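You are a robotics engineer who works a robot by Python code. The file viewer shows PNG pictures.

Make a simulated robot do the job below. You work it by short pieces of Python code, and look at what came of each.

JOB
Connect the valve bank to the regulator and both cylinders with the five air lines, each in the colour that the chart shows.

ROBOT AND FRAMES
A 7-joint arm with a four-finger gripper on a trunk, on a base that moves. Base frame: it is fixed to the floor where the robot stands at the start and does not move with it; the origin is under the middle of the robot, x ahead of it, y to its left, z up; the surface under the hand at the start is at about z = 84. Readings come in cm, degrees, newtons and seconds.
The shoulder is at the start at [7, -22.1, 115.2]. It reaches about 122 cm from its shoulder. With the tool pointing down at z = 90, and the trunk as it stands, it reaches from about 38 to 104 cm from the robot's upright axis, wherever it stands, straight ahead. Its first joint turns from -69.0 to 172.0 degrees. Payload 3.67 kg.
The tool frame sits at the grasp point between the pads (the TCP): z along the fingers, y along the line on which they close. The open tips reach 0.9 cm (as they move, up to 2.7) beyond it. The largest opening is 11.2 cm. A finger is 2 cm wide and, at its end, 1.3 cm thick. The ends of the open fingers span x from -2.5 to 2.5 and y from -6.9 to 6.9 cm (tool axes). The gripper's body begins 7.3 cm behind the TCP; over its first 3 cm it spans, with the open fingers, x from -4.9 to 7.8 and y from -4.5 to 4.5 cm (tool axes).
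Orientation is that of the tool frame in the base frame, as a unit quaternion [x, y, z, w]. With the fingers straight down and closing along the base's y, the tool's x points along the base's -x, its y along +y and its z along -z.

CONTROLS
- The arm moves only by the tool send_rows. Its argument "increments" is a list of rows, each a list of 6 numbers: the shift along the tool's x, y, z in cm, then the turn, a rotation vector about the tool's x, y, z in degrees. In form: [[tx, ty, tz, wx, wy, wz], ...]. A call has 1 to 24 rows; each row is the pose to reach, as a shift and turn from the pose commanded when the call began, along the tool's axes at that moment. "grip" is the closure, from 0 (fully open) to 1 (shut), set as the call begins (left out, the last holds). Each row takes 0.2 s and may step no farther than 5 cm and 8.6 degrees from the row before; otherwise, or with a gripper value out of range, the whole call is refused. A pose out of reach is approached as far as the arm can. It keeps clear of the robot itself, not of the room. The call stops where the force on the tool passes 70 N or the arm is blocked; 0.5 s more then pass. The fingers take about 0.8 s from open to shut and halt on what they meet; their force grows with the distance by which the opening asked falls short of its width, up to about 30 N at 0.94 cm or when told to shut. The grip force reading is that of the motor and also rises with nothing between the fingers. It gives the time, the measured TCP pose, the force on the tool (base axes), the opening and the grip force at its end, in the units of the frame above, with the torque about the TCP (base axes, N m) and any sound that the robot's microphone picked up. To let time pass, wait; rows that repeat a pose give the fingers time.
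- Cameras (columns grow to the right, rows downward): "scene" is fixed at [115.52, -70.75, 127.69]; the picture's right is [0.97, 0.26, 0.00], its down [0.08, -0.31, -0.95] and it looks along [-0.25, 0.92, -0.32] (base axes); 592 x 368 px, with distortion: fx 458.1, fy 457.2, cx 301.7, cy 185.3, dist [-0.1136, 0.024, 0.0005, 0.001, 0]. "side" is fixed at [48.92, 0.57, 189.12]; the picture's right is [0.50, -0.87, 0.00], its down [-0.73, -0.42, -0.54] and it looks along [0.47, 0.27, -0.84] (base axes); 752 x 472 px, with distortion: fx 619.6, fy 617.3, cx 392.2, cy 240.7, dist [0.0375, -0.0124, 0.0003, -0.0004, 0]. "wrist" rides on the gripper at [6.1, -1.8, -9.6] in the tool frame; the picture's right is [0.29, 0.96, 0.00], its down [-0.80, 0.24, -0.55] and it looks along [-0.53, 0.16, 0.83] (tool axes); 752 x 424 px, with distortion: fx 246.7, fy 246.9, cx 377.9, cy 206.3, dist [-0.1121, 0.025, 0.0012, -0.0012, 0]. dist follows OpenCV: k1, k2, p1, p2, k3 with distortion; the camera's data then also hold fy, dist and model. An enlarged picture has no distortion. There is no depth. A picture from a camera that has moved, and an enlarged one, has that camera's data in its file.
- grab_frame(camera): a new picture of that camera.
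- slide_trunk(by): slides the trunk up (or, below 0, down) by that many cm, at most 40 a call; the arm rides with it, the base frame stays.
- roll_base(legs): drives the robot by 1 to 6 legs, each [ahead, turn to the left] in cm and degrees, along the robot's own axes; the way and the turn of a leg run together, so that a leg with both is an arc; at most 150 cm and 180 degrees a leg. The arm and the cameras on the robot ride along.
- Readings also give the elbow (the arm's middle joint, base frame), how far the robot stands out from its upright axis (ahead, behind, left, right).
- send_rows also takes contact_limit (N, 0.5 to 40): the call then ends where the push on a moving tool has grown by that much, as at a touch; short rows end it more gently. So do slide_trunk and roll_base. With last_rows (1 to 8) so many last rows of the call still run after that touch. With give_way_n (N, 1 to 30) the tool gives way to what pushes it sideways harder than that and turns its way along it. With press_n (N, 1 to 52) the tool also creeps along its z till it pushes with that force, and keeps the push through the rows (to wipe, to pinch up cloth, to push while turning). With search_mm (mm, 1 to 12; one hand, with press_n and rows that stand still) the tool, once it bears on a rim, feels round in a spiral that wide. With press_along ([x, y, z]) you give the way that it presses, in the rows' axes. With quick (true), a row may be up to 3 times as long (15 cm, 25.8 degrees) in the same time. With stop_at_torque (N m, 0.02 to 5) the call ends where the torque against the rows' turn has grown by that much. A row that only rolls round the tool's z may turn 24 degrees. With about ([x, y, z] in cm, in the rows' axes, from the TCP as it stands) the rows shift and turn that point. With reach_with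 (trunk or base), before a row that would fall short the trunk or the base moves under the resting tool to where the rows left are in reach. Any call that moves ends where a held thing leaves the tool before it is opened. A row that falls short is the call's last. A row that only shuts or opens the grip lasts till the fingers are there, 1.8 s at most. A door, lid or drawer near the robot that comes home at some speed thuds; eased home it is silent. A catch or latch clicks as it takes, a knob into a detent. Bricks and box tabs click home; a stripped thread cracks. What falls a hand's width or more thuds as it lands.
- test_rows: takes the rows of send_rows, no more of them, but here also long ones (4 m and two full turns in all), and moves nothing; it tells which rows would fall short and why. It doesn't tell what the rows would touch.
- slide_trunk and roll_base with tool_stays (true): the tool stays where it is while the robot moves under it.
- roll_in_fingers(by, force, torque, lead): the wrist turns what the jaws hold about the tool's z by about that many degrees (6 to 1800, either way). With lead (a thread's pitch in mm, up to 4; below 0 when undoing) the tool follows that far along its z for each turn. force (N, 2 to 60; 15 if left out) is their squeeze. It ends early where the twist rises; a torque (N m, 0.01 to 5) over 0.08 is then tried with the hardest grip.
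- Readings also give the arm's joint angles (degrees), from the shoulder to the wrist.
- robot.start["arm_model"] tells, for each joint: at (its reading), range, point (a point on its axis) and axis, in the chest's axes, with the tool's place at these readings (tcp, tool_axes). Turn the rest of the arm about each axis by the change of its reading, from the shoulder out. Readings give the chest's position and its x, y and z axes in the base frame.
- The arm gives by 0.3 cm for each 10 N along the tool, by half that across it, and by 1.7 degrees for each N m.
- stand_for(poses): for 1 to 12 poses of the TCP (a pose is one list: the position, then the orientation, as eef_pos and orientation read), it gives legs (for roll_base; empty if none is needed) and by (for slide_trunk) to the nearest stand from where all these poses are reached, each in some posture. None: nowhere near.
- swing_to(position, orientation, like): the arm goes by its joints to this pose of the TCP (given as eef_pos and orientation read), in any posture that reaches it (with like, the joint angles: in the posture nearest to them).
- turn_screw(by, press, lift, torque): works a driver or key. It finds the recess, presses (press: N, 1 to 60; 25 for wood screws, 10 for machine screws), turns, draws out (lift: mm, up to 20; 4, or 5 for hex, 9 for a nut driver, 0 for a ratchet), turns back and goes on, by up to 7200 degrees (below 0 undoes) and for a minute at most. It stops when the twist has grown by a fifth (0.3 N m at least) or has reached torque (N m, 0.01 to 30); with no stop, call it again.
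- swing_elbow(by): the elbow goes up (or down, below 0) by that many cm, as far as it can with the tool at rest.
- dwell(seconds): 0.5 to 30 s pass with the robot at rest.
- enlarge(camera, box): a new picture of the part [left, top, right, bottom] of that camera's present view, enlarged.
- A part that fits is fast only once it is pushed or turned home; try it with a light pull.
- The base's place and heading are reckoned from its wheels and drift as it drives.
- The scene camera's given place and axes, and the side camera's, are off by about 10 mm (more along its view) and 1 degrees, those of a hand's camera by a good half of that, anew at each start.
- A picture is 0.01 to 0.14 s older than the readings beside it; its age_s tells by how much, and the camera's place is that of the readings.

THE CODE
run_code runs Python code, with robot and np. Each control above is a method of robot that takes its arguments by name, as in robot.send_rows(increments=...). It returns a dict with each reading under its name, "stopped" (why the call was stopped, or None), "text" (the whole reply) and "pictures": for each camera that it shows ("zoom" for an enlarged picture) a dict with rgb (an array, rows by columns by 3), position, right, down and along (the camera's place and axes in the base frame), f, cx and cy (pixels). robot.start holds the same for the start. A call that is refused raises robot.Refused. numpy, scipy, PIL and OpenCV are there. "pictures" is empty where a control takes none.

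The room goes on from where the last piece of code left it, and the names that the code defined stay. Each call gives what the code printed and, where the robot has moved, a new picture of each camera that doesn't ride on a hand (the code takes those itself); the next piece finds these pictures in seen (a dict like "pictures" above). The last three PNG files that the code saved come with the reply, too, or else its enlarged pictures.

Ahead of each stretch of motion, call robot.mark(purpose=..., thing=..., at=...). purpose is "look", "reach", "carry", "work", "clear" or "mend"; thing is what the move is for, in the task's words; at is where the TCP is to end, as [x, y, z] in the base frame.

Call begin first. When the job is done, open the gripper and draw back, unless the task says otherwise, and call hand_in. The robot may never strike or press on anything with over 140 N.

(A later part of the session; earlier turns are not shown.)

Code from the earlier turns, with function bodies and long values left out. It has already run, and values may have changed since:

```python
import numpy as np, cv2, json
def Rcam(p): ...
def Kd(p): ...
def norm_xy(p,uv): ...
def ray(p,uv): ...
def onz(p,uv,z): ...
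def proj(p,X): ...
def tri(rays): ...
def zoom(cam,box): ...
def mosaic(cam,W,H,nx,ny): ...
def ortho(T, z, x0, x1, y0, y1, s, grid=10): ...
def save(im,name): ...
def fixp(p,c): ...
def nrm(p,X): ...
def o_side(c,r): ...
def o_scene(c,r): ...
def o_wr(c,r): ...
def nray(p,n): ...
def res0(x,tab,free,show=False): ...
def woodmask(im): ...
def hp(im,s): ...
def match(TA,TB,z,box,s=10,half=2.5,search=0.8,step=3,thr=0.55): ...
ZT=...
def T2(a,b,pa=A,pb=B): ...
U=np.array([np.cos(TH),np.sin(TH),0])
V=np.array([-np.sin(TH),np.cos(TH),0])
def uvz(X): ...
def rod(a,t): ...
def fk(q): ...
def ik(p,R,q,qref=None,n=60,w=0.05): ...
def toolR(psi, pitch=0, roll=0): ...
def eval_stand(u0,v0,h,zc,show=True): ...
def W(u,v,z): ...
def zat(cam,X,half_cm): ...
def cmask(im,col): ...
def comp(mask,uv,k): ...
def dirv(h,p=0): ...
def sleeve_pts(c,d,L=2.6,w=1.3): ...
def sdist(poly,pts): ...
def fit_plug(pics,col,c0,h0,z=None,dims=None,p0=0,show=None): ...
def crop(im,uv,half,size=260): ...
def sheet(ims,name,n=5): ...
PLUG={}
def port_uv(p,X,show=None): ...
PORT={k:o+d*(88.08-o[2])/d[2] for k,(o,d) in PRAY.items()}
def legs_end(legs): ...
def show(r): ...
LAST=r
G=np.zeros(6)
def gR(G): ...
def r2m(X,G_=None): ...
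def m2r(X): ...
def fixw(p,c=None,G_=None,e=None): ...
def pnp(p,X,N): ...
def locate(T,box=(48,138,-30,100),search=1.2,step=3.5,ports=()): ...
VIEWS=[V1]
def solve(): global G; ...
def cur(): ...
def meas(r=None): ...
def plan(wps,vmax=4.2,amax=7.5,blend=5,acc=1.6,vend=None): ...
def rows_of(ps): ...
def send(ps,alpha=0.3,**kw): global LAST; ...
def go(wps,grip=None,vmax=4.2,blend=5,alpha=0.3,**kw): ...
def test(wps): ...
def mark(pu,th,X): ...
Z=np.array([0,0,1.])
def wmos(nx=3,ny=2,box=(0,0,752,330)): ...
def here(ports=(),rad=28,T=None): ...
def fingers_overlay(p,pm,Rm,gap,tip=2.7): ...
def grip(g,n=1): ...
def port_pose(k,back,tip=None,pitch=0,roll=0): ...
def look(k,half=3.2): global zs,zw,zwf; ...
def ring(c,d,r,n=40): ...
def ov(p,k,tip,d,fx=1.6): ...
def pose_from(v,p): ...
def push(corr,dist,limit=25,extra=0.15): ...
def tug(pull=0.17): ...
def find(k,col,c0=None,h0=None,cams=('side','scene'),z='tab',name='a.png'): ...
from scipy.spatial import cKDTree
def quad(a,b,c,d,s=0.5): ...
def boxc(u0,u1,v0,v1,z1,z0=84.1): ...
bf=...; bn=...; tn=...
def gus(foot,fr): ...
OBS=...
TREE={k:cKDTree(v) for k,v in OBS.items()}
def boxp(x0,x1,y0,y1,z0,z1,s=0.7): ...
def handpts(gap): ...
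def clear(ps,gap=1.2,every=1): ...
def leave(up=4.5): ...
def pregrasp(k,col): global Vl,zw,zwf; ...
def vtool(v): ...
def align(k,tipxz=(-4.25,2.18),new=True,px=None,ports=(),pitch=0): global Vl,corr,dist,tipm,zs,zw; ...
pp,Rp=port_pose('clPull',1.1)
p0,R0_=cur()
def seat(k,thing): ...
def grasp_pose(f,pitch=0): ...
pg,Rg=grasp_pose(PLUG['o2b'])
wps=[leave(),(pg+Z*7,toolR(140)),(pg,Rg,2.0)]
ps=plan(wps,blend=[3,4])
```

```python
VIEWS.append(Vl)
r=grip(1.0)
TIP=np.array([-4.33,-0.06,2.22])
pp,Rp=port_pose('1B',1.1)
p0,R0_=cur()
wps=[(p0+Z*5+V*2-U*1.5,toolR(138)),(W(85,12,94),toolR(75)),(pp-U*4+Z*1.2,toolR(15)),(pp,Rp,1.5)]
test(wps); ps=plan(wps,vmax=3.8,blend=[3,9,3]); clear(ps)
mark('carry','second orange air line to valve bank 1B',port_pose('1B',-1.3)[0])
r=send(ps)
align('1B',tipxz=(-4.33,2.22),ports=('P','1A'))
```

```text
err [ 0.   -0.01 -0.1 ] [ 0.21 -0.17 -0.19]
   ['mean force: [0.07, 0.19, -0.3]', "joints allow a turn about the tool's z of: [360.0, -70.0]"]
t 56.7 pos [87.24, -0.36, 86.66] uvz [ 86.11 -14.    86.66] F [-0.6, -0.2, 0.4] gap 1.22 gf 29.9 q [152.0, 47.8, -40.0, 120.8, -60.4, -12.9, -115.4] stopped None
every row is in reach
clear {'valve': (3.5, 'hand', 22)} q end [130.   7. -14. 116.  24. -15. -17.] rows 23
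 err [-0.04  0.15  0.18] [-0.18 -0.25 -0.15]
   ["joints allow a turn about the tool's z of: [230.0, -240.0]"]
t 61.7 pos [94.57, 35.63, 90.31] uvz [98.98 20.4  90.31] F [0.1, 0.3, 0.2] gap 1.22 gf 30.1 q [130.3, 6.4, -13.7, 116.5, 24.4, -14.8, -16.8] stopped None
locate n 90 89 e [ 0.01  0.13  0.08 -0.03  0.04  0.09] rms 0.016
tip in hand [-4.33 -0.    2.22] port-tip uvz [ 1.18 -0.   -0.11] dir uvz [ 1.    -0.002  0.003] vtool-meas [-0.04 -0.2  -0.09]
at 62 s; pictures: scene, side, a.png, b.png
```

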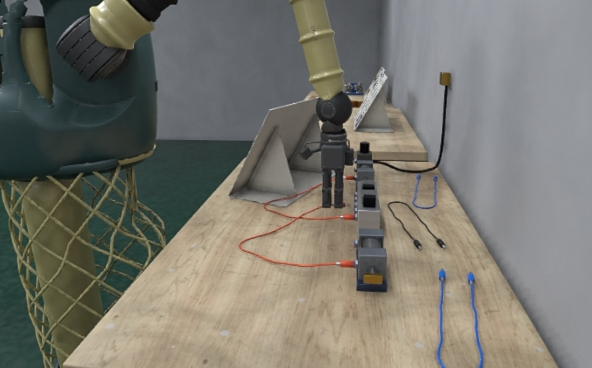

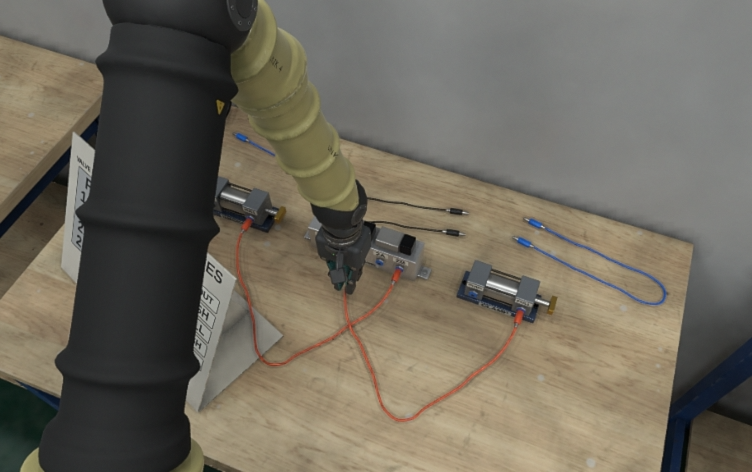

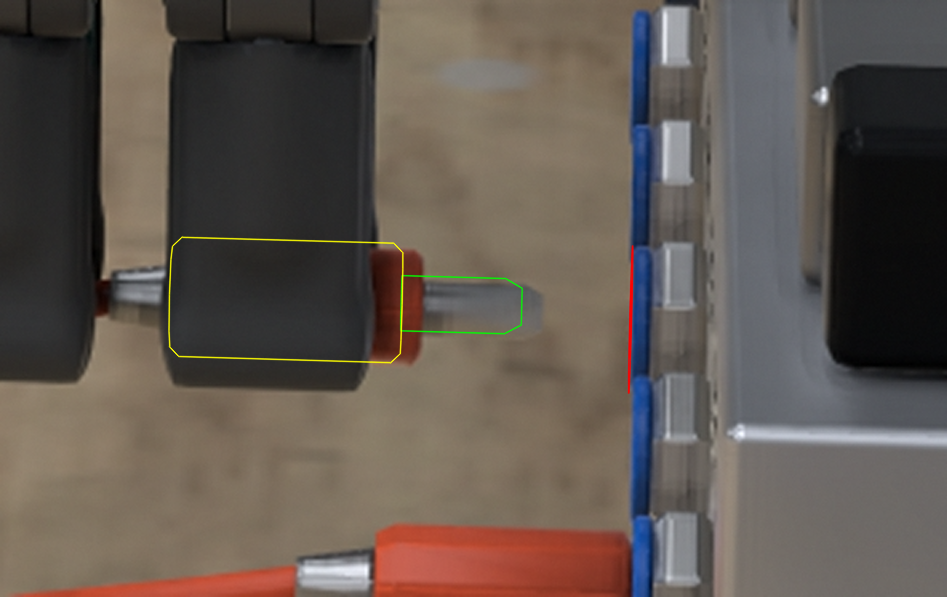

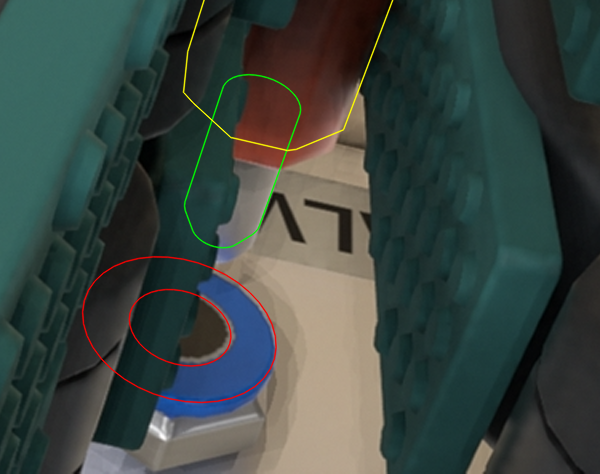

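```python
align('1B',new=False,px=(543,310)); VIEWS.append(Vl)
seat('1B','second orange air line into valve bank 1B')
_cm=cmask
def cmask(im,col):
    if col=='black':
        f=cv2.GaussianBlur(im.astype(np.float32),(0,0),1.0)+1; return (f.max(2)<85)&(f[...,0]/f[...,2]<1.22)
    return _cm(im,col)
f=find('k1','black',h0=-70,name='a.png'); f=find('k2','black',h0=-70,name='c.png')
```

```text
tip in hand [-4.57 -0.    2.25] port-tip uvz [ 0.94 -0.   -0.08] dir uvz [ 1.    -0.002  0.003] vtool-meas [-0.04 -0.2  -0.09]
 err [-0.75 -0.    0.03] [0.03 0.76 0.24]
   ["joints allow a turn about the tool's z of: [220.0, -230.0]", 'heard: snap']
t 63.8 pos [96.93, 35.9, 90.13] uvz [101.35  20.29  90.13] F [-16.9, -1.3, 2.4] gap 1.19 gf 30.0 q [128.9, 6.2, -14.4, 112.5, 23.6, -18.7, -16.3] stopped None
 err [ 0.23  0.06 -0.01] [-0.02 -0.05  0.35]
   ["joints allow a turn about the tool's z of: [230.0, -240.0]"]
t 64.4 pos [96.91, 35.96, 90.09] uvz [101.34  20.36  90.09] F [4.1, 1.7, -0.5] gap 1.19 gf 30.0 q [129.2, 6.4, -14.1, 113.3, 23.7, -17.1, -16.4] stopped None
pull N 4.3
k1 [118.45   6.08  84.72] -70.1 0.0 0.041
k2 [123.74   7.06  84.72] -69.9 0.0 0.04
at 64 s; pictures: scene, side, b.png, a.png, c.png
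```

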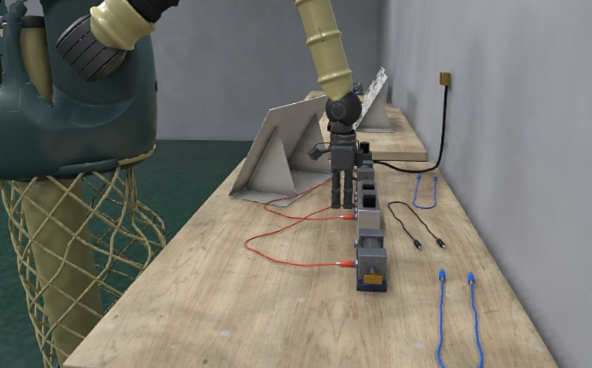

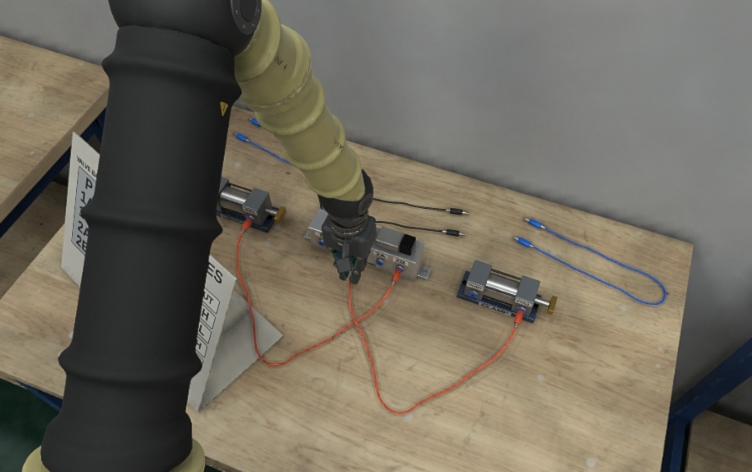

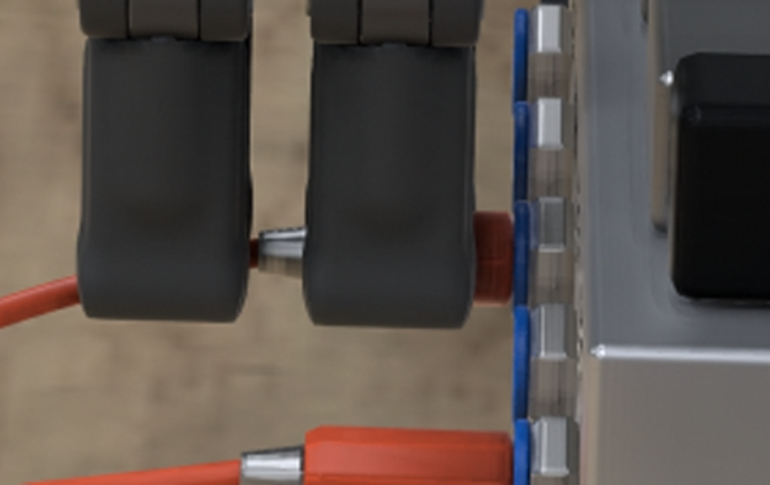

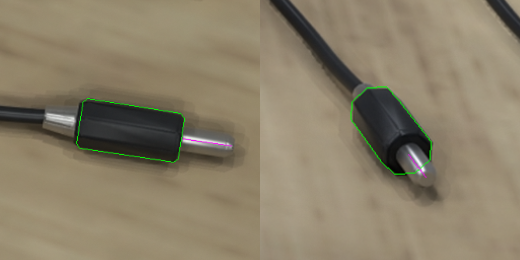

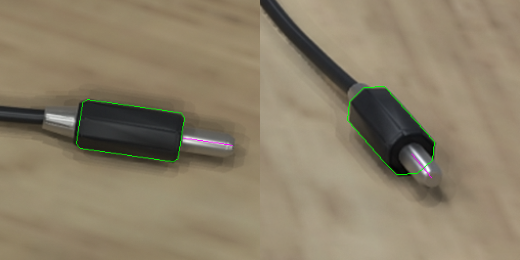

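```python
solve()
def grasp_pose(f,pitch=0):
    d=dirv(f['h']); R=toolR(f['h'],pitch); p=f['c']-1.75*d+0.04*R[:,1]; p[2]=ZT+2.83; return p,R
pg,Rg=grasp_pose(PLUG['k1'])
wps=[leave(11),(pg+Z*14,toolR(-62)),(pg+Z*3,Rg),(pg,Rg,2.0)]
test(wps); ps=plan(wps,blend=[5,6,0]); clear(ps,3.1)
mark('clear','second orange air line at valve bank 1B',leave()[0])
r=grip(0.72)
```

```text
handeye [-0.36  0.02 -0.18  0.46 -0.13 -0.36] [0.03 0.18 0.26 0.06 0.06 0.07]
G [-0.01  0.2   0.19  0.01 -0.01 -0.2 ] [0.04 0.03 0.31 0.04 0.05 0.08]
[[ 0.01 -0.03  0.05  0.09  0.   -0.05]
 [-0.13 -0.09 -0.01  0.03  0.02  0.03]
 [ 0.1   0.01  0.01 -0.04 -0.07  0.08]
 [ 0.05 -0.04  0.   -0.04  0.   -0.06]
 [-0.02 -0.05 -0.03 -0.03  0.02 -0.03]
 [-0.03  0.03 -0.03 -0.08 -0.01 -0.01]
 [-0.01  0.04 -0.02  0.06 -0.05 -0.06]
 [ 0.07 -0.03  0.05 -0.01  0.03  0.01]
 [-0.06  0.08 -0.11  0.04  0.   -0.01]
 [ 0.    0.08  0.07  0.04  0.03  0.07]]
every row is in reach
clear {'valve': (1.6, 'hand', 0), 'clamp': (6.9, 'hand', 16)} q end [112.   5. -34.  85.  48. -41.  41.] rows 18
 err [ 0.08 -0.12  0.01] [0.09 0.07 0.35]
   ['mean force: [-0.31, 0.28, -0.25]', "joints allow a turn about the tool's z of: [230.0, -240.0]"]
t 65.4 pos [96.79, 35.76, 90.11] uvz [101.19  20.18  90.11] F [-1.0, 0.8, -0.2] gap 3.1 gf 0.2 q [129.2, 6.5, -14.1, 113.2, 23.7, -17.4, -16.4] stopped None
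at 65 s; pictures: scene, side
```

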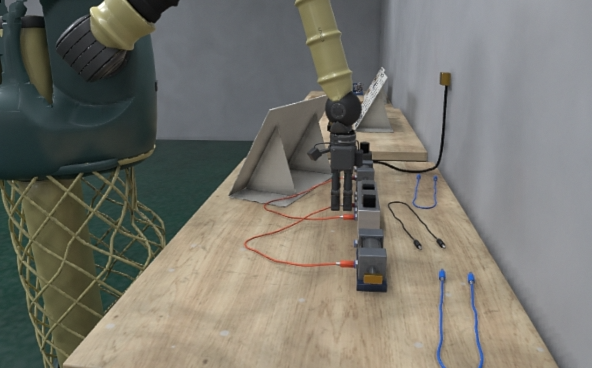

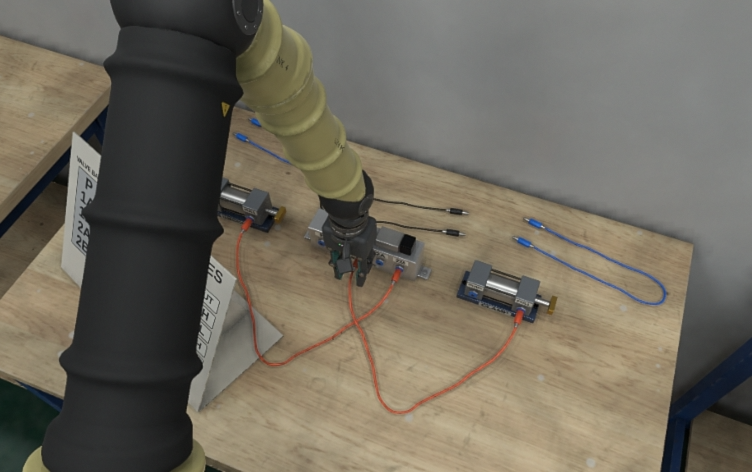

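```python
mark('reach','black air line',pg)
r=go(wps,blend=[5,6,0])
pregrasp('k1','black')
```

```text
err [-0.02  0.12  0.07] [-0.24  0.03  0.01]
   ["joints allow a turn about the tool's z of: [140.0, -280.0]"]
t 69.5 pos [115.48, 26.16, 86.83] uvz [118.15   7.77  86.83] F [0.0, 0.3, 0.1] gap 3.1 gf 0.0 q [111.8, 5.4, -33.6, 85.0, 47.5, -40.8, 41.4] stopped None
locate n 38 38 e [ 0.16  0.07 -0.04  0.07 -0.03 -0.12] rms 0.019
plug in tool (camera) [-1.86 -0.21  2.38] (map) [-1.86 -0.04  2.3 ]
at 69 s; pictures: scene, side, b.png
```

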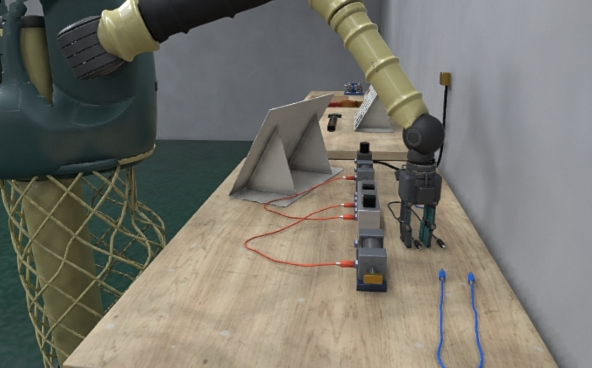

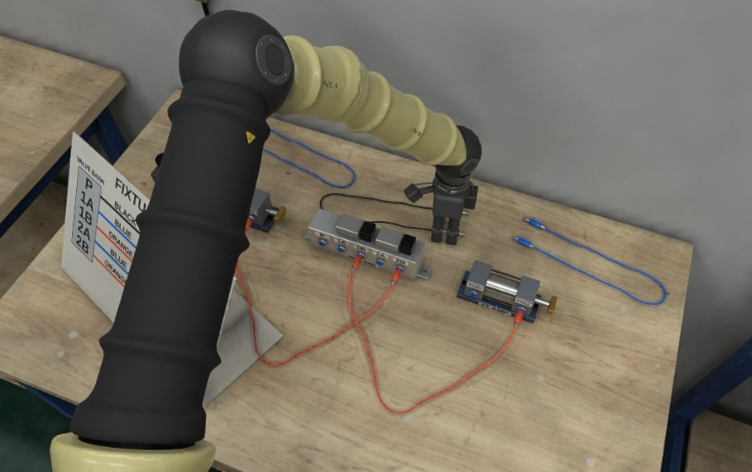

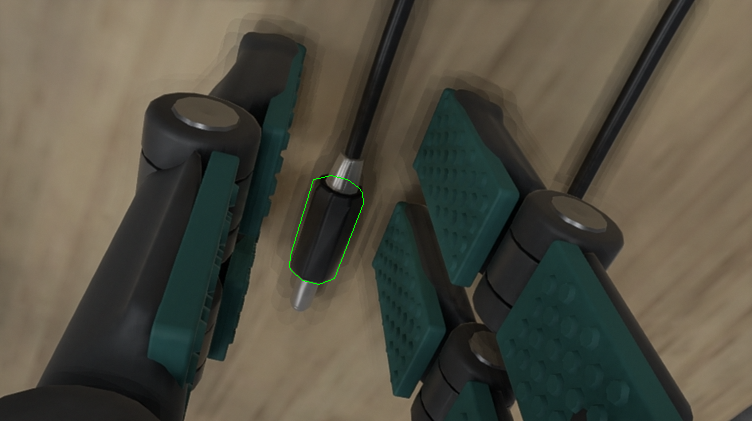

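```python
VIEWS.append(Vl)
r=grip(1.0)
TIP=np.array([-4.4,-0.12,2.28])
p0,R0_=cur()
wps=[(p0+Z*17+V*4-U*1,toolR(-66)),(W(99,26,105),toolR(-15)),(W(94.5,28.5,98),toolR(5))]
test(wps); ps=plan(wps,vmax=3.6,blend=[8,6]); clear(ps)
mark('carry','black air line to valve bank P',port_pose('P',-1.3)[0])
r=send(ps)
save(zoom('scene',[280,130,480,280])['rgb'],'a.png'); save(zoom('side',[230,130,500,310])['rgb'],'b.png'); save(robot.grab_frame(camera='wrist')['pictures']['wrist']['rgb'],'c.png')
```

```text
err [-0.04  0.1   0.03] [-0.17  0.02  0.01]
   ['mean force: [0.01, 0.05, -0.08]', "joints allow a turn about the tool's z of: [140.0, -280.0]"]
t 70.1 pos [115.45, 26.17, 86.81] uvz [118.12   7.79  86.81] F [0.5, -0.3, 0.5] gap 1.19 gf 29.5 q [111.9, 5.4, -33.6, 85.0, 47.5, -40.7, 41.3] stopped None
every row is in reach
clear {'chart': (3.6, 'hand', 15), 'valve': (3.6, 'hand', 0), 'clamp': (7.7, 'hand', 0)} q end [139.  -4. -10. 123.  30. -20.  -9.] rows 16
 err [-0.01  0.03  0.09] [-0.1  -0.13  0.07]
   ["joints allow a turn about the tool's z of: [70.0, -250.0]"]
t 73.7 pos [88.85, 42.73, 97.9] uvz [94.44 28.3  97.9 ] F [0.3, 0.3, -0.4] gap 1.19 gf 29.6 q [139.1, -3.8, -10.2, 122.8, 29.5, -19.3, -8.9] stopped None
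at 74 s; pictures: scene, side, a.png, b.png, c.png
```

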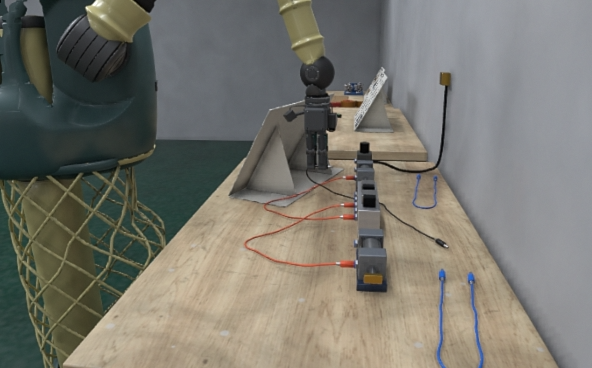

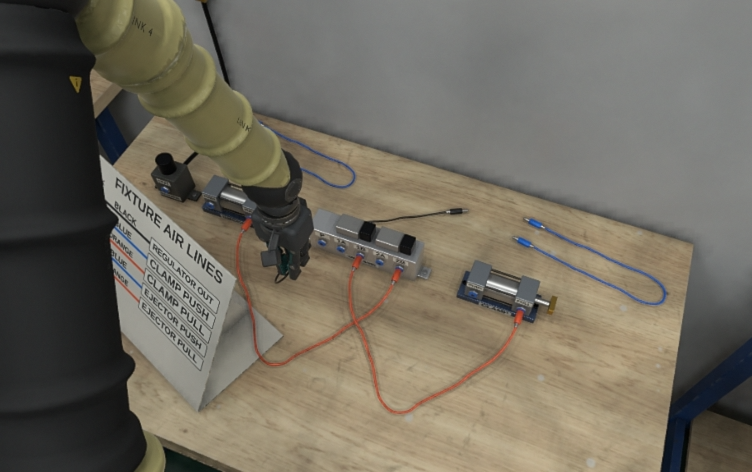

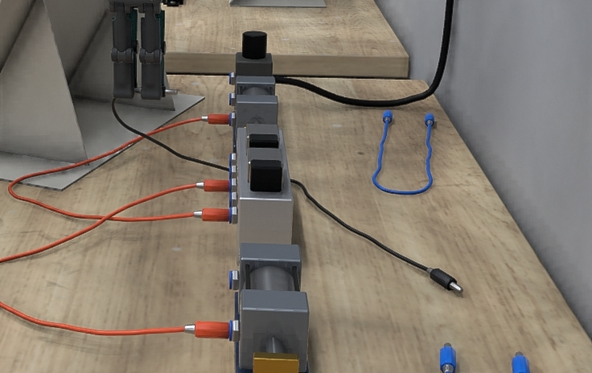

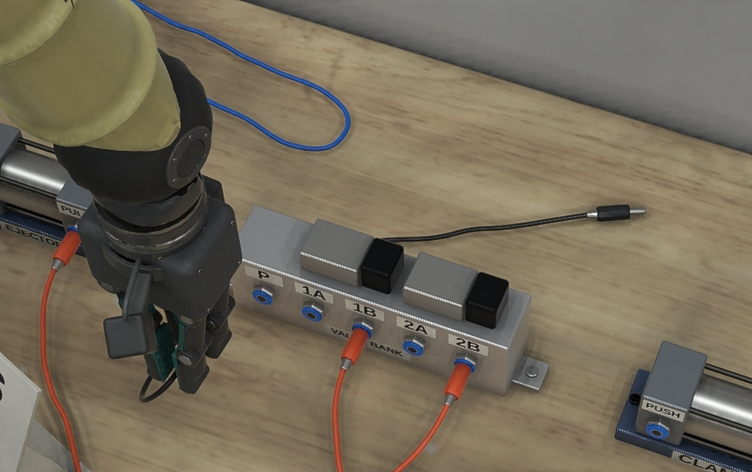

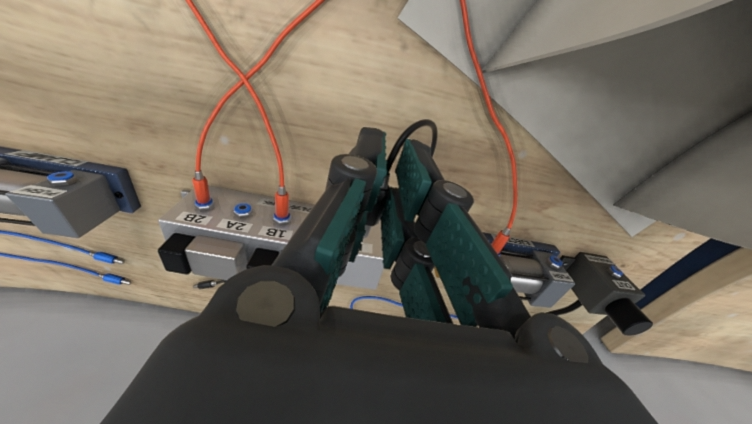

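```python
pp,Rp=port_pose('P',1.1)
wps=[(pp-U*2.2+Z*1.0-V*0.3,Rp),(pp,Rp,1.5)]
r=go(wps,vmax=3,blend=2)
align('P',tipxz=(-4.4,2.28),ports=('2A',))
save(robot.grab_frame(camera='wrist')['pictures']['wrist']['rgb'],'c.png')
```

```text
err [ 0.02  0.05 -0.1 ] [-0.11  0.1   0.09]
   ["joints allow a turn about the tool's z of: [140.0, -240.0]"]
t 75.3 pos [93.3, 43.44, 90.07] uvz [98.95 28.31 90.07] F [-0.4, 0.2, 0.1] gap 1.19 gf 30.1 q [129.3, -0.4, -9.5, 114.8, 27.1, -16.6, -11.4] stopped None
locate n 44 44 e [ 0.02 -0.03  0.01  0.11  0.06 -0.02] rms 0.025
tip in hand [-4.4   0.    2.28] port-tip uvz [1.27 0.12 0.02] dir uvz [ 1.    -0.001  0.002] vtool-meas [-0.2  -0.29  0.07]
at 75 s; pictures: scene, side, a.png, b.png, c.png
```

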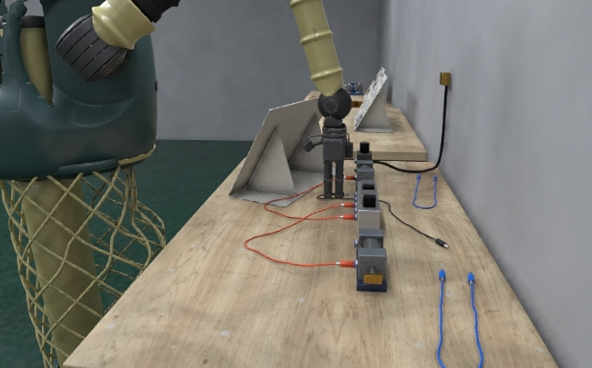

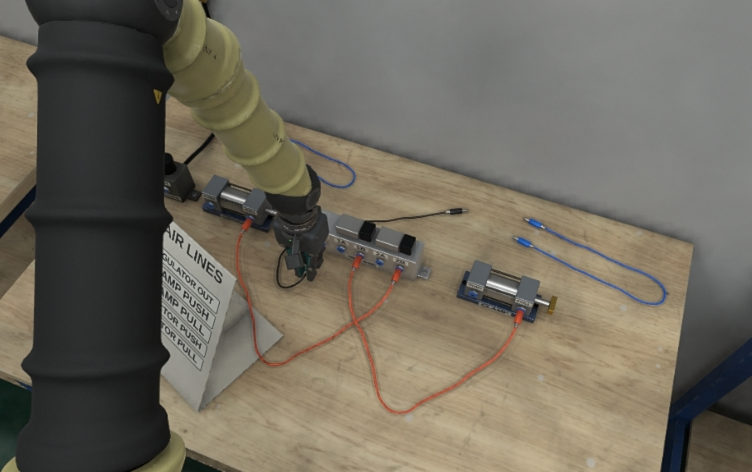

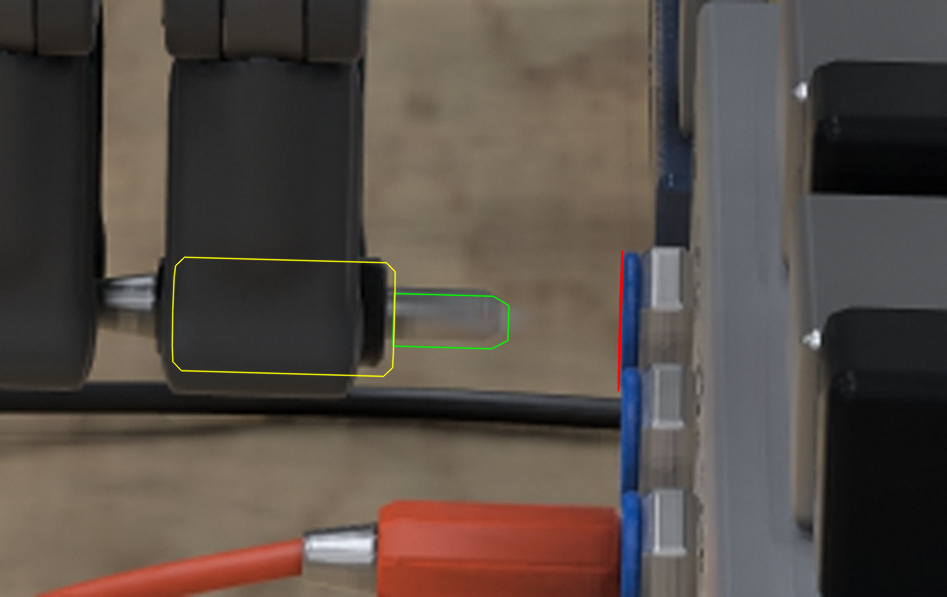

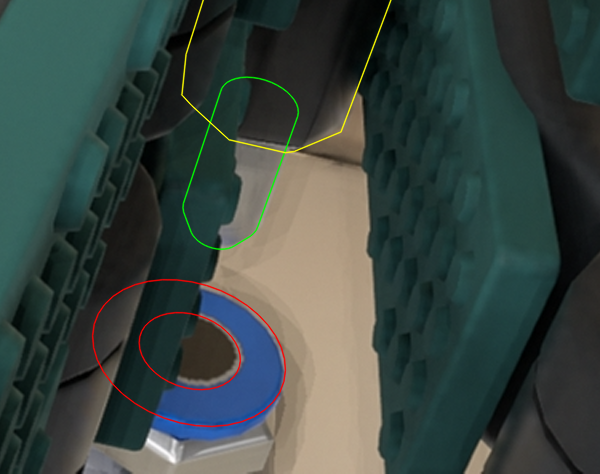

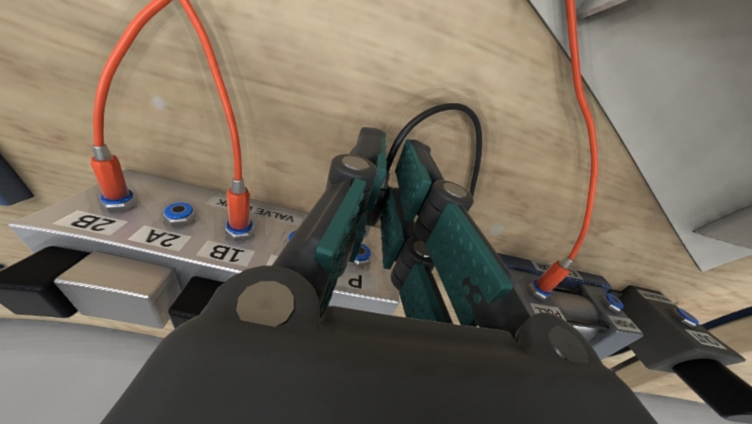

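```python
align('P',new=False,px=(510,316)); VIEWS.append(Vl)
seat('P','black air line into valve bank P')
f=find('k2','black',name='c.png')
```

```text
tip in hand [-4.43 -0.    2.19] port-tip uvz [ 1.24  0.12 -0.07] dir uvz [ 1.    -0.001  0.002] vtool-meas [-0.2  -0.29  0.07]
 err [-0.63 -0.04  0.12] [-0.12  0.64 -0.05]
   ["joints allow a turn about the tool's z of: [210.0, -240.0]", 'heard: snap']
t 77.3 pos [96.0, 43.93, 90.2] uvz [101.69  28.37  90.2 ] F [-19.4, -2.3, 1.7] gap 1.19 gf 29.2 q [127.7, -0.7, -10.7, 110.4, 26.4, -20.6, -10.6] stopped None
 err [ 0.22 -0.03  0.08] [-0.06 -0.16 -0.05]
   ["joints allow a turn about the tool's z of: [150.0, -240.0]"]
t 78.1 pos [95.98, 43.93, 90.16] uvz [101.67  28.37  90.16] F [1.4, 1.8, -2.9] gap 1.19 gf 29.4 q [128.0, -0.6, -10.5, 111.1, 26.5, -19.4, -10.7] stopped None
pull N 1.7
k2 [123.76   7.12  84.72] -52.4 0.0 0.023
at 78 s; pictures: scene, side, a.png, b.png, c.png
```

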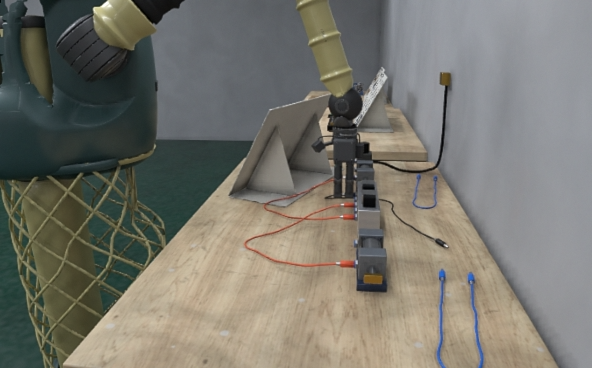

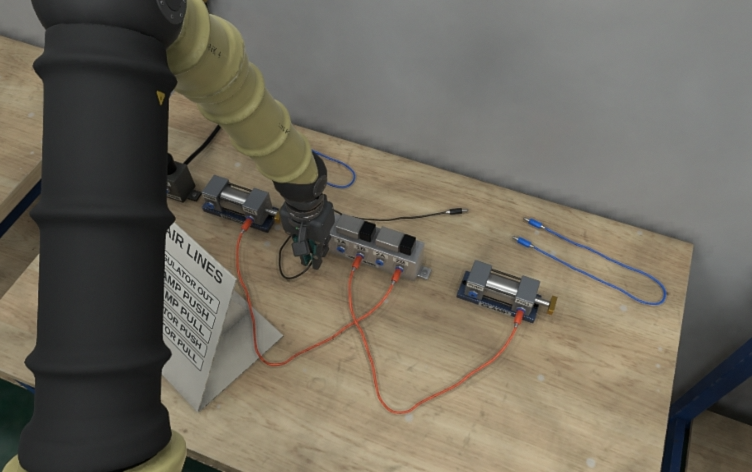

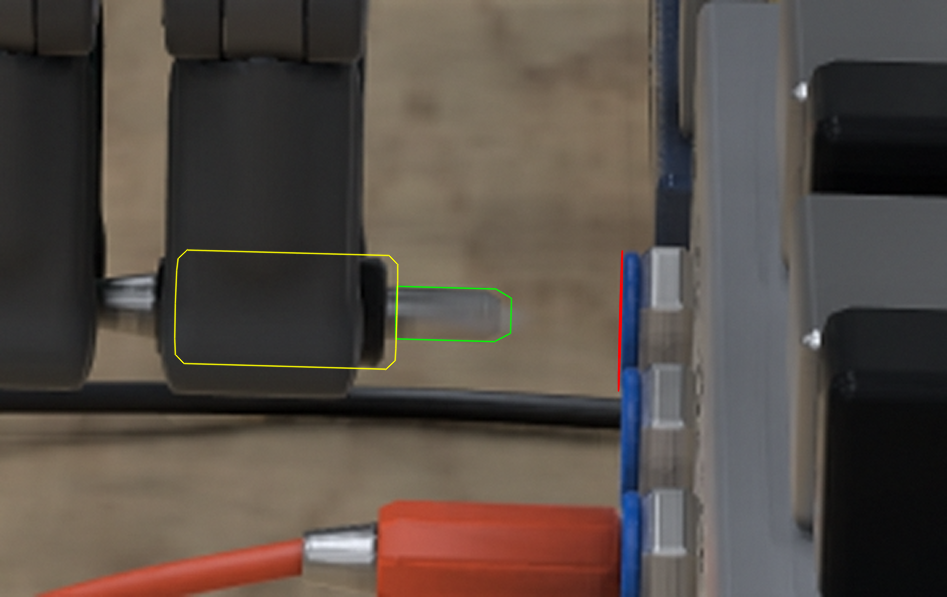

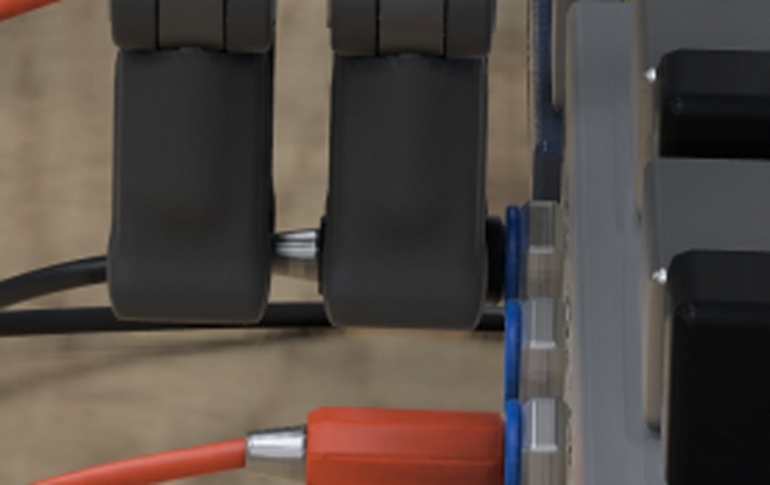

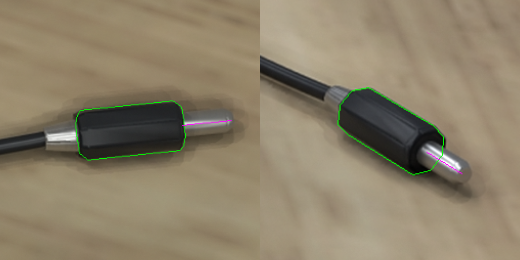

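```python
solve()
OBS['valve']=np.vstack([boxc(105.25,110.3,9.7,31.2,90.9),boxc(106.2,109.5,10.5,26.5,93.8)]); TREE['valve']=cKDTree(OBS['valve'])
def tip_for(pitch,fwd=0.0):
    # front lower corner of the finger is the reference; plug axis 0.5 above it, tip 1.85 ahead of it
    a=np.radians(pitch); d=np.array([-np.cos(a),0,-np.sin(a)]); up=np.array([np.sin(a),0,-np.cos(a)])
    return np.array([-2.5,-0.12,2.72])+d*(1.9+fwd)+up*0.5
for pitch in (0,6,10):
    for roll in (15,25,35):
        tp=tip_for(pitch,0.02*pitch); pp,Rp=port_pose('reg',1.0,tp,pitch,roll); ps_,_=port_pose('reg',-1.3,tp,pitch,roll)
        wps=[(W(99,36,99),toolR(9,pitch,roll*.6)),(pp-V*6+Z*2.5,Rp),(pp,Rp),(ps_,Rp)]
        print(pitch,roll,end=' '); clear(plan(wps,blend=[4,2,0])[4:],2.6)
```

```text
handeye [-0.33  0.03 -0.2   0.46 -0.14 -0.37] [0.03 0.18 0.26 0.05 0.06 0.07]
G [ 0.02  0.19  0.18  0.01 -0.03 -0.21] [0.04 0.03 0.31 0.03 0.04 0.08]
[[ 0.01 -0.03  0.05  0.08  0.01 -0.05]
 [-0.15 -0.1  -0.02  0.01  0.01  0.04]
 [ 0.1   0.01  0.02 -0.03 -0.09  0.08]
 [ 0.04 -0.05 -0.   -0.05  0.   -0.05]
 [-0.02 -0.05 -0.03 -0.03  0.01 -0.02]
 [-0.04  0.01 -0.04 -0.1  -0.01 -0.01]
 [-0.03  0.06  0.01  0.08 -0.05 -0.05]
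 [ 0.05 -0.05  0.05 -0.02  0.03  0.02]
 [-0.07  0.1  -0.09  0.06  0.01  0.01]
 [-0.01  0.06  0.07  0.02  0.03  0.08]
 [ 0.1   0.05 -0.03  0.05 -0.04 -0.09]
 [ 0.01 -0.02  0.02 -0.01  0.05 -0.01]]
0 15 clear {'chart': (0.3, 'hand', 6), 'ej': (3.5, 'hand', 4), 'reg': (1.0, 'hand', 8), 'hose': (6.0, 'hand', 8)} q end [123. -14.   6.  93.  37. -25.   3.] rows 9
0 25 clear {'chart': (0.2, 'hand', 5), 'ej': (3.3, 'hand', 7), 'reg': (1.0, 'hand', 7), 'hose': (6.0, 'hand', 7)} q end [121.  -1.  15.  96.  37. -17.  -7.] rows 8
0 35 clear {'chart': (0.2, 'hand', 6), 'ej': (2.1, 'hand', 8), 'reg': (1.0, 'hand', 8), 'hose': (6.0, 'hand', 8)} q end [116.  12.  24.  98.  36. -11. -16.] rows 9
6 15 clear {'chart': (0.3, 'hand', 6), 'ej': (3.3, 'hand', 5), 'reg': (0.6, 'hand', 8), 'hose': (6.0, 'hand', 8)} q end [122. -13.   5.  90.  35. -33.   3.] rows 9
6 25 clear {'chart': (0.3, 'hand', 5), 'ej': (3.1, 'hand', 4), 'reg': (0.6, 'hand', 7), 'hose': (6.0, 'hand', 7)} q end [120.  -2.  13.  93.  36. -26.  -6.] rows 8
6 35 clear {'chart': (0.2, 'hand', 6), 'ej': (1.9, 'hand', 8), 'reg': (0.6, 'hand', 8), 'hose': (6.0, 'hand', 8)} q end [117.   9.  21.  95.  36. -21. -15.] rows 9
10 15 clear {'chart': (0.3, 'hand', 6), 'ej': (3.1, 'hand', 5), 'reg': (0.4, 'hand', 8), 'hose': (6.0, 'hand', 8)} q end [121. -13.   4.  87.  35. -38.   4.] rows 9
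10 25 clear {'chart': (0.4, 'hand', 5), 'ej': (2.9, 'hand', 4), 'reg': (0.4, 'hand', 7), 'hose': (6.0, 'hand', 7)} q end [120.  -3.  12.  90.  36. -32.  -5.] rows 8
10 35 clear {'chart': (0.2, 'hand', 6), 'ej': (1.9, 'hand', 8), 'reg': (0.4, 'hand', 8), 'hose': (6.0, 'hand', 8)} q end [116.   8.  19.  92.  36. -27. -14.] rows 9
at 78 s; pictures: none, as the robot has not moved
```

```python
Vn=here(); zg=zoom('wrist',[620,150,752,320]); zgl=pose_from(Vn,zg)
zg2=zat('scene',W(96,60,93),11)
def ovl(p,X,col=(255,0,0),fx=1.5,im=None):
    im=cv2.resize(p['rgb'],None,fx=fx,fy=fx) if im is None else im
    cv2.polylines(im,[(((proj(p,X)+.5)*fx-.5)*16).round().astype(np.int32)],False,col,1,cv2.LINE_AA,4); return im
b_=bn+(bf-bn)*.81; t_=b_+(tn-bn)*.82; Xg=np.array([t_,[86.49,74.59,84.3],b_])
save(ovl(zgl,np.linspace(Xg[0],Xg[1],20)[6:]),'a.png'); save(ovl(zg2,Xg),'b.png'); print(uvz(t_))
```

```text
locate n 43 42 e [-0.03 -0.16 -0.07  0.2  -0.12 -0.08] rms 0.014
[ 91.830437    61.97324824 105.825     ]
at 78 s; pictures: a.png, b.png
```

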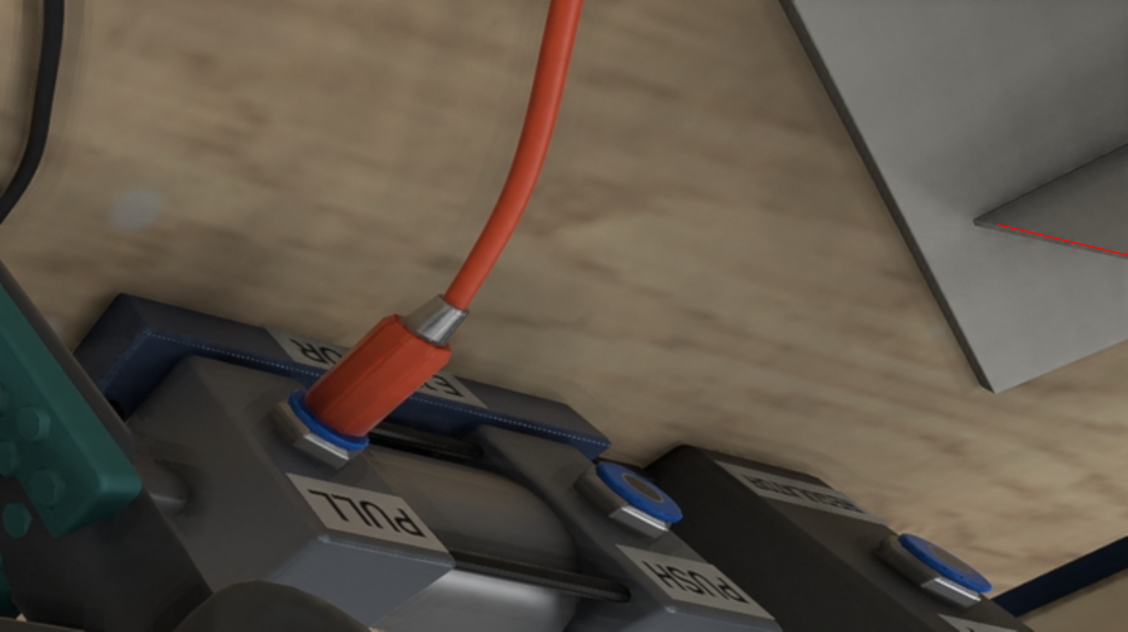

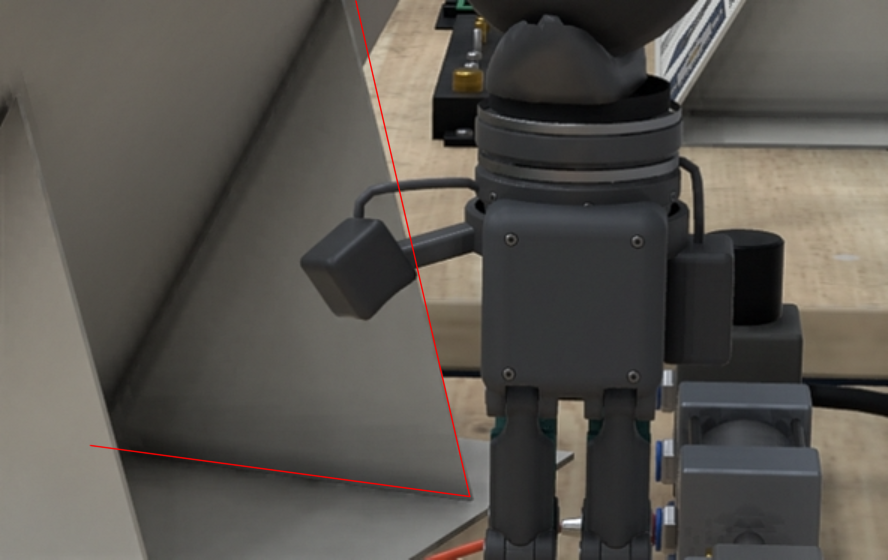

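```python
def handparts(gap):
    h=gap/2
    return {'fing':boxp(-2.6,2.6,-h-1.4,h+1.4,-2,2.75,.4),'knuck':boxp(-2.85,2.85,-h-2.3,h+2.3,-7.3,-2),'body':boxp(-3.0,3.0,-4.5,4.5,-14,-7.3),'box':boxp(-4.9,-3,-2.5,2.5,-12,-7.3),'cam':boxp(4.5,8.6,-4.2,0.2,-13,-8.5)}
def clear(ps,gap=1.2,tip=None,skip=0,lim=5):
    q=np.array(LAST['joint angles'],float); Rc=np.array(LAST['chest axes']).T; pc=np.array(LAST['chest position']); H=handparts(gap); best={}
    for i,(p,R) in enumerate(ps):
        q,e=ik(Rc.T@(m2r(p)-pc),Rc.T@gR(G).T@R,q); pts=fk(q)[2]@Rc.T+pc
        if e>0.3: print('ik',i,e)
        if i<skip: continue
        parts={n:(p+X@R.T,0) for n,X in H.items()}
        parts.update({'wrist':(np.array([p-R[:,2]*t for t in(15,17,19)]),3.6),'ball':(pts[5:6],5.1),'fore':(np.linspace(pts[5],pts[3],25),4.6),'upper':(np.linspace(pts[3],pts[1],25),7.5)})
        if tip is not None: parts['tip']=(np.array([p+R@(tip+[0.3,0,0])]),0.3)
        for k,t in TREE.items():
            for n,(X,rad) in parts.items():
                d=t.query(X)[0].min()-rad
                if d<best.get((k,n),(99,))[0]: best[(k,n)]=(round(float(d),1),i)
    print('clear',{k[0]+':'+k[1]:v for k,v in best.items() if v[0]<lim},'q',q.round(0),'elbow',uvz(pts[3]).round(0),'rows',len(ps))
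for pitch in (0,7):
    for roll in (25,32):
        tp=tip_for(pitch,0.02*pitch); pp,Rp=port_pose('reg',0.7,tp,pitch,roll); ps_,_=port_pose('reg',-1.3,tp,pitch,roll)
        wps=[(W(99,36,99),toolR(9,pitch,roll*.6)),(pp-V*3+Z*6,Rp),(pp,Rp,1.0)]
        print(pitch,roll,end=' '); clear(plan(wps,blend=[4,3]),1.2,tp,skip=4,lim=4)
```

```text
0 25 clear {'chart:fing': (0.8, 14), 'chart:knuck': (1.2, 16), 'chart:body': (2.5, 16), 'chart:cam': (0.8, 9), 'chart:wrist': (3.9, 14), 'chart:ball': (2.3, 16), 'chart:fore': (2.7, 16), 'ej:tip': (3.7, 7), 'reg:fing': (3.2, 11), 'reg:knuck': (3.0, 16), 'reg:box': (3.4, 16), 'reg:tip': (1.4, 12)} q [122.  -1.  16.  99.  38. -14.  -7.] elbow [ 84.  33. 151.] rows 17
0 32 clear {'chart:fing': (0.8, 16), 'chart:knuck': (1.2, 16), 'chart:body': (2.6, 16), 'chart:cam': (1.8, 9), 'chart:ball': (3.5, 16), 'chart:fore': (3.7, 16), 'ej:body': (3.8, 16), 'ej:tip': (3.7, 7), 'reg:fing': (3.2, 11), 'reg:knuck': (3.0, 16), 'reg:box': (3.6, 16), 'reg:tip': (1.4, 12)} q [118.   8.  23. 100.  37. -10. -14.] elbow [ 88.  26. 149.] rows 17
7 25 clear {'chart:fing': (0.8, 14), 'chart:knuck': (1.8, 16), 'chart:body': (3.8, 16), 'chart:cam': (1.9, 9), 'ej:tip': (3.6, 7), 'reg:fing': (2.8, 16), 'reg:knuck': (2.5, 16), 'reg:body': (3.8, 16), 'reg:box': (2.7, 16), 'reg:tip': (1.4, 12)} q [121.  -2.  13.  95.  37. -25.  -6.] elbow [ 84.  34. 151.] rows 17
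7 32 clear {'chart:fing': (0.7, 14), 'chart:knuck': (1.8, 16), 'chart:body': (3.8, 16), 'chart:cam': (2.9, 9), 'ej:knuck': (3.7, 16), 'ej:body': (3.0, 16), 'ej:box': (3.8, 16), 'ej:tip': (3.7, 7), 'reg:fing': (2.8, 16), 'reg:knuck': (2.5, 16), 'reg:box': (2.9, 16), 'reg:tip': (1.4, 12)} q [119.   6.  19.  97.  37. -21. -13.] elbow [ 88.  28. 149.] rows 17
at 78 s; pictures: none, as the robot has not moved
```

```python
pg,Rg=grasp_pose(PLUG['k2'])
wps=[leave(11),(pg+Z*14,toolR(-47)),(pg+Z*3,Rg),(pg,Rg,2.0)]
test(wps); ps=plan(wps,blend=[5,6,0]); clear(ps,3.1)
mark('clear','black air line at valve bank P',leave()[0])
r=grip(0.72)
f=find('k2','black',name='c.png'); pg,Rg=grasp_pose(f)
mark('reach','black air line, second end',pg)
r=go([leave(11),(pg+Z*14,toolR(-47)),(pg+Z*3,Rg),(pg,Rg,2.0)],blend=[5,6,0])
pregrasp('k2','black')
save(zoom('side',[200,130,500,320])['rgb'],'a.png')
```

```text
every row is in reach
clear {'valve:fing': (1.2, 0), 'valve:knuck': (1.9, 0), 'valve:box': (4.9, 0)} q [110.   8. -32.  76.  41. -44.  31.] elbow [ 91.  24. 142.] rows 16
 err [-0.06 -0.02  0.05] [ 0.05 -0.15 -0.05]
   ['mean force: [0.35, 0.62, -0.88]', "joints allow a turn about the tool's z of: [150.0, -240.0]"]
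t 78.7 pos [95.7, 43.9, 90.13] uvz [101.39  28.39  90.13] F [0.8, -1.0, 0.2] gap 3.16 gf 0.1 q [128.1, -0.6, -10.4, 111.2, 26.5, -19.4, -10.7] stopped None
k2 [123.77   7.12  84.72] -52.5 0.0 0.023
 err [ 0.02 -0.11  0.01] [ 0.27 -0.03  0.05]
   ["joints allow a turn about the tool's z of: [150.0, -260.0]"]
t 82.4 pos [120.14, 27.58, 86.77] uvz [122.98   8.45  86.77] F [-0.3, 0.1, 0.2] gap 3.16 gf 0.0 q [109.9, 7.8, -31.7, 76.4, 41.3, -44.0, 30.7] stopped None
locate n 46 46 e [ 0.09 -0.02 -0.    0.01  0.11  0.05] rms 0.019
plug in tool (camera) [-1.68 -0.07  2.22] (map) [-1.65 -0.01  2.23]
at 82 s; pictures: scene, side, c.png, b.png, a.png
```

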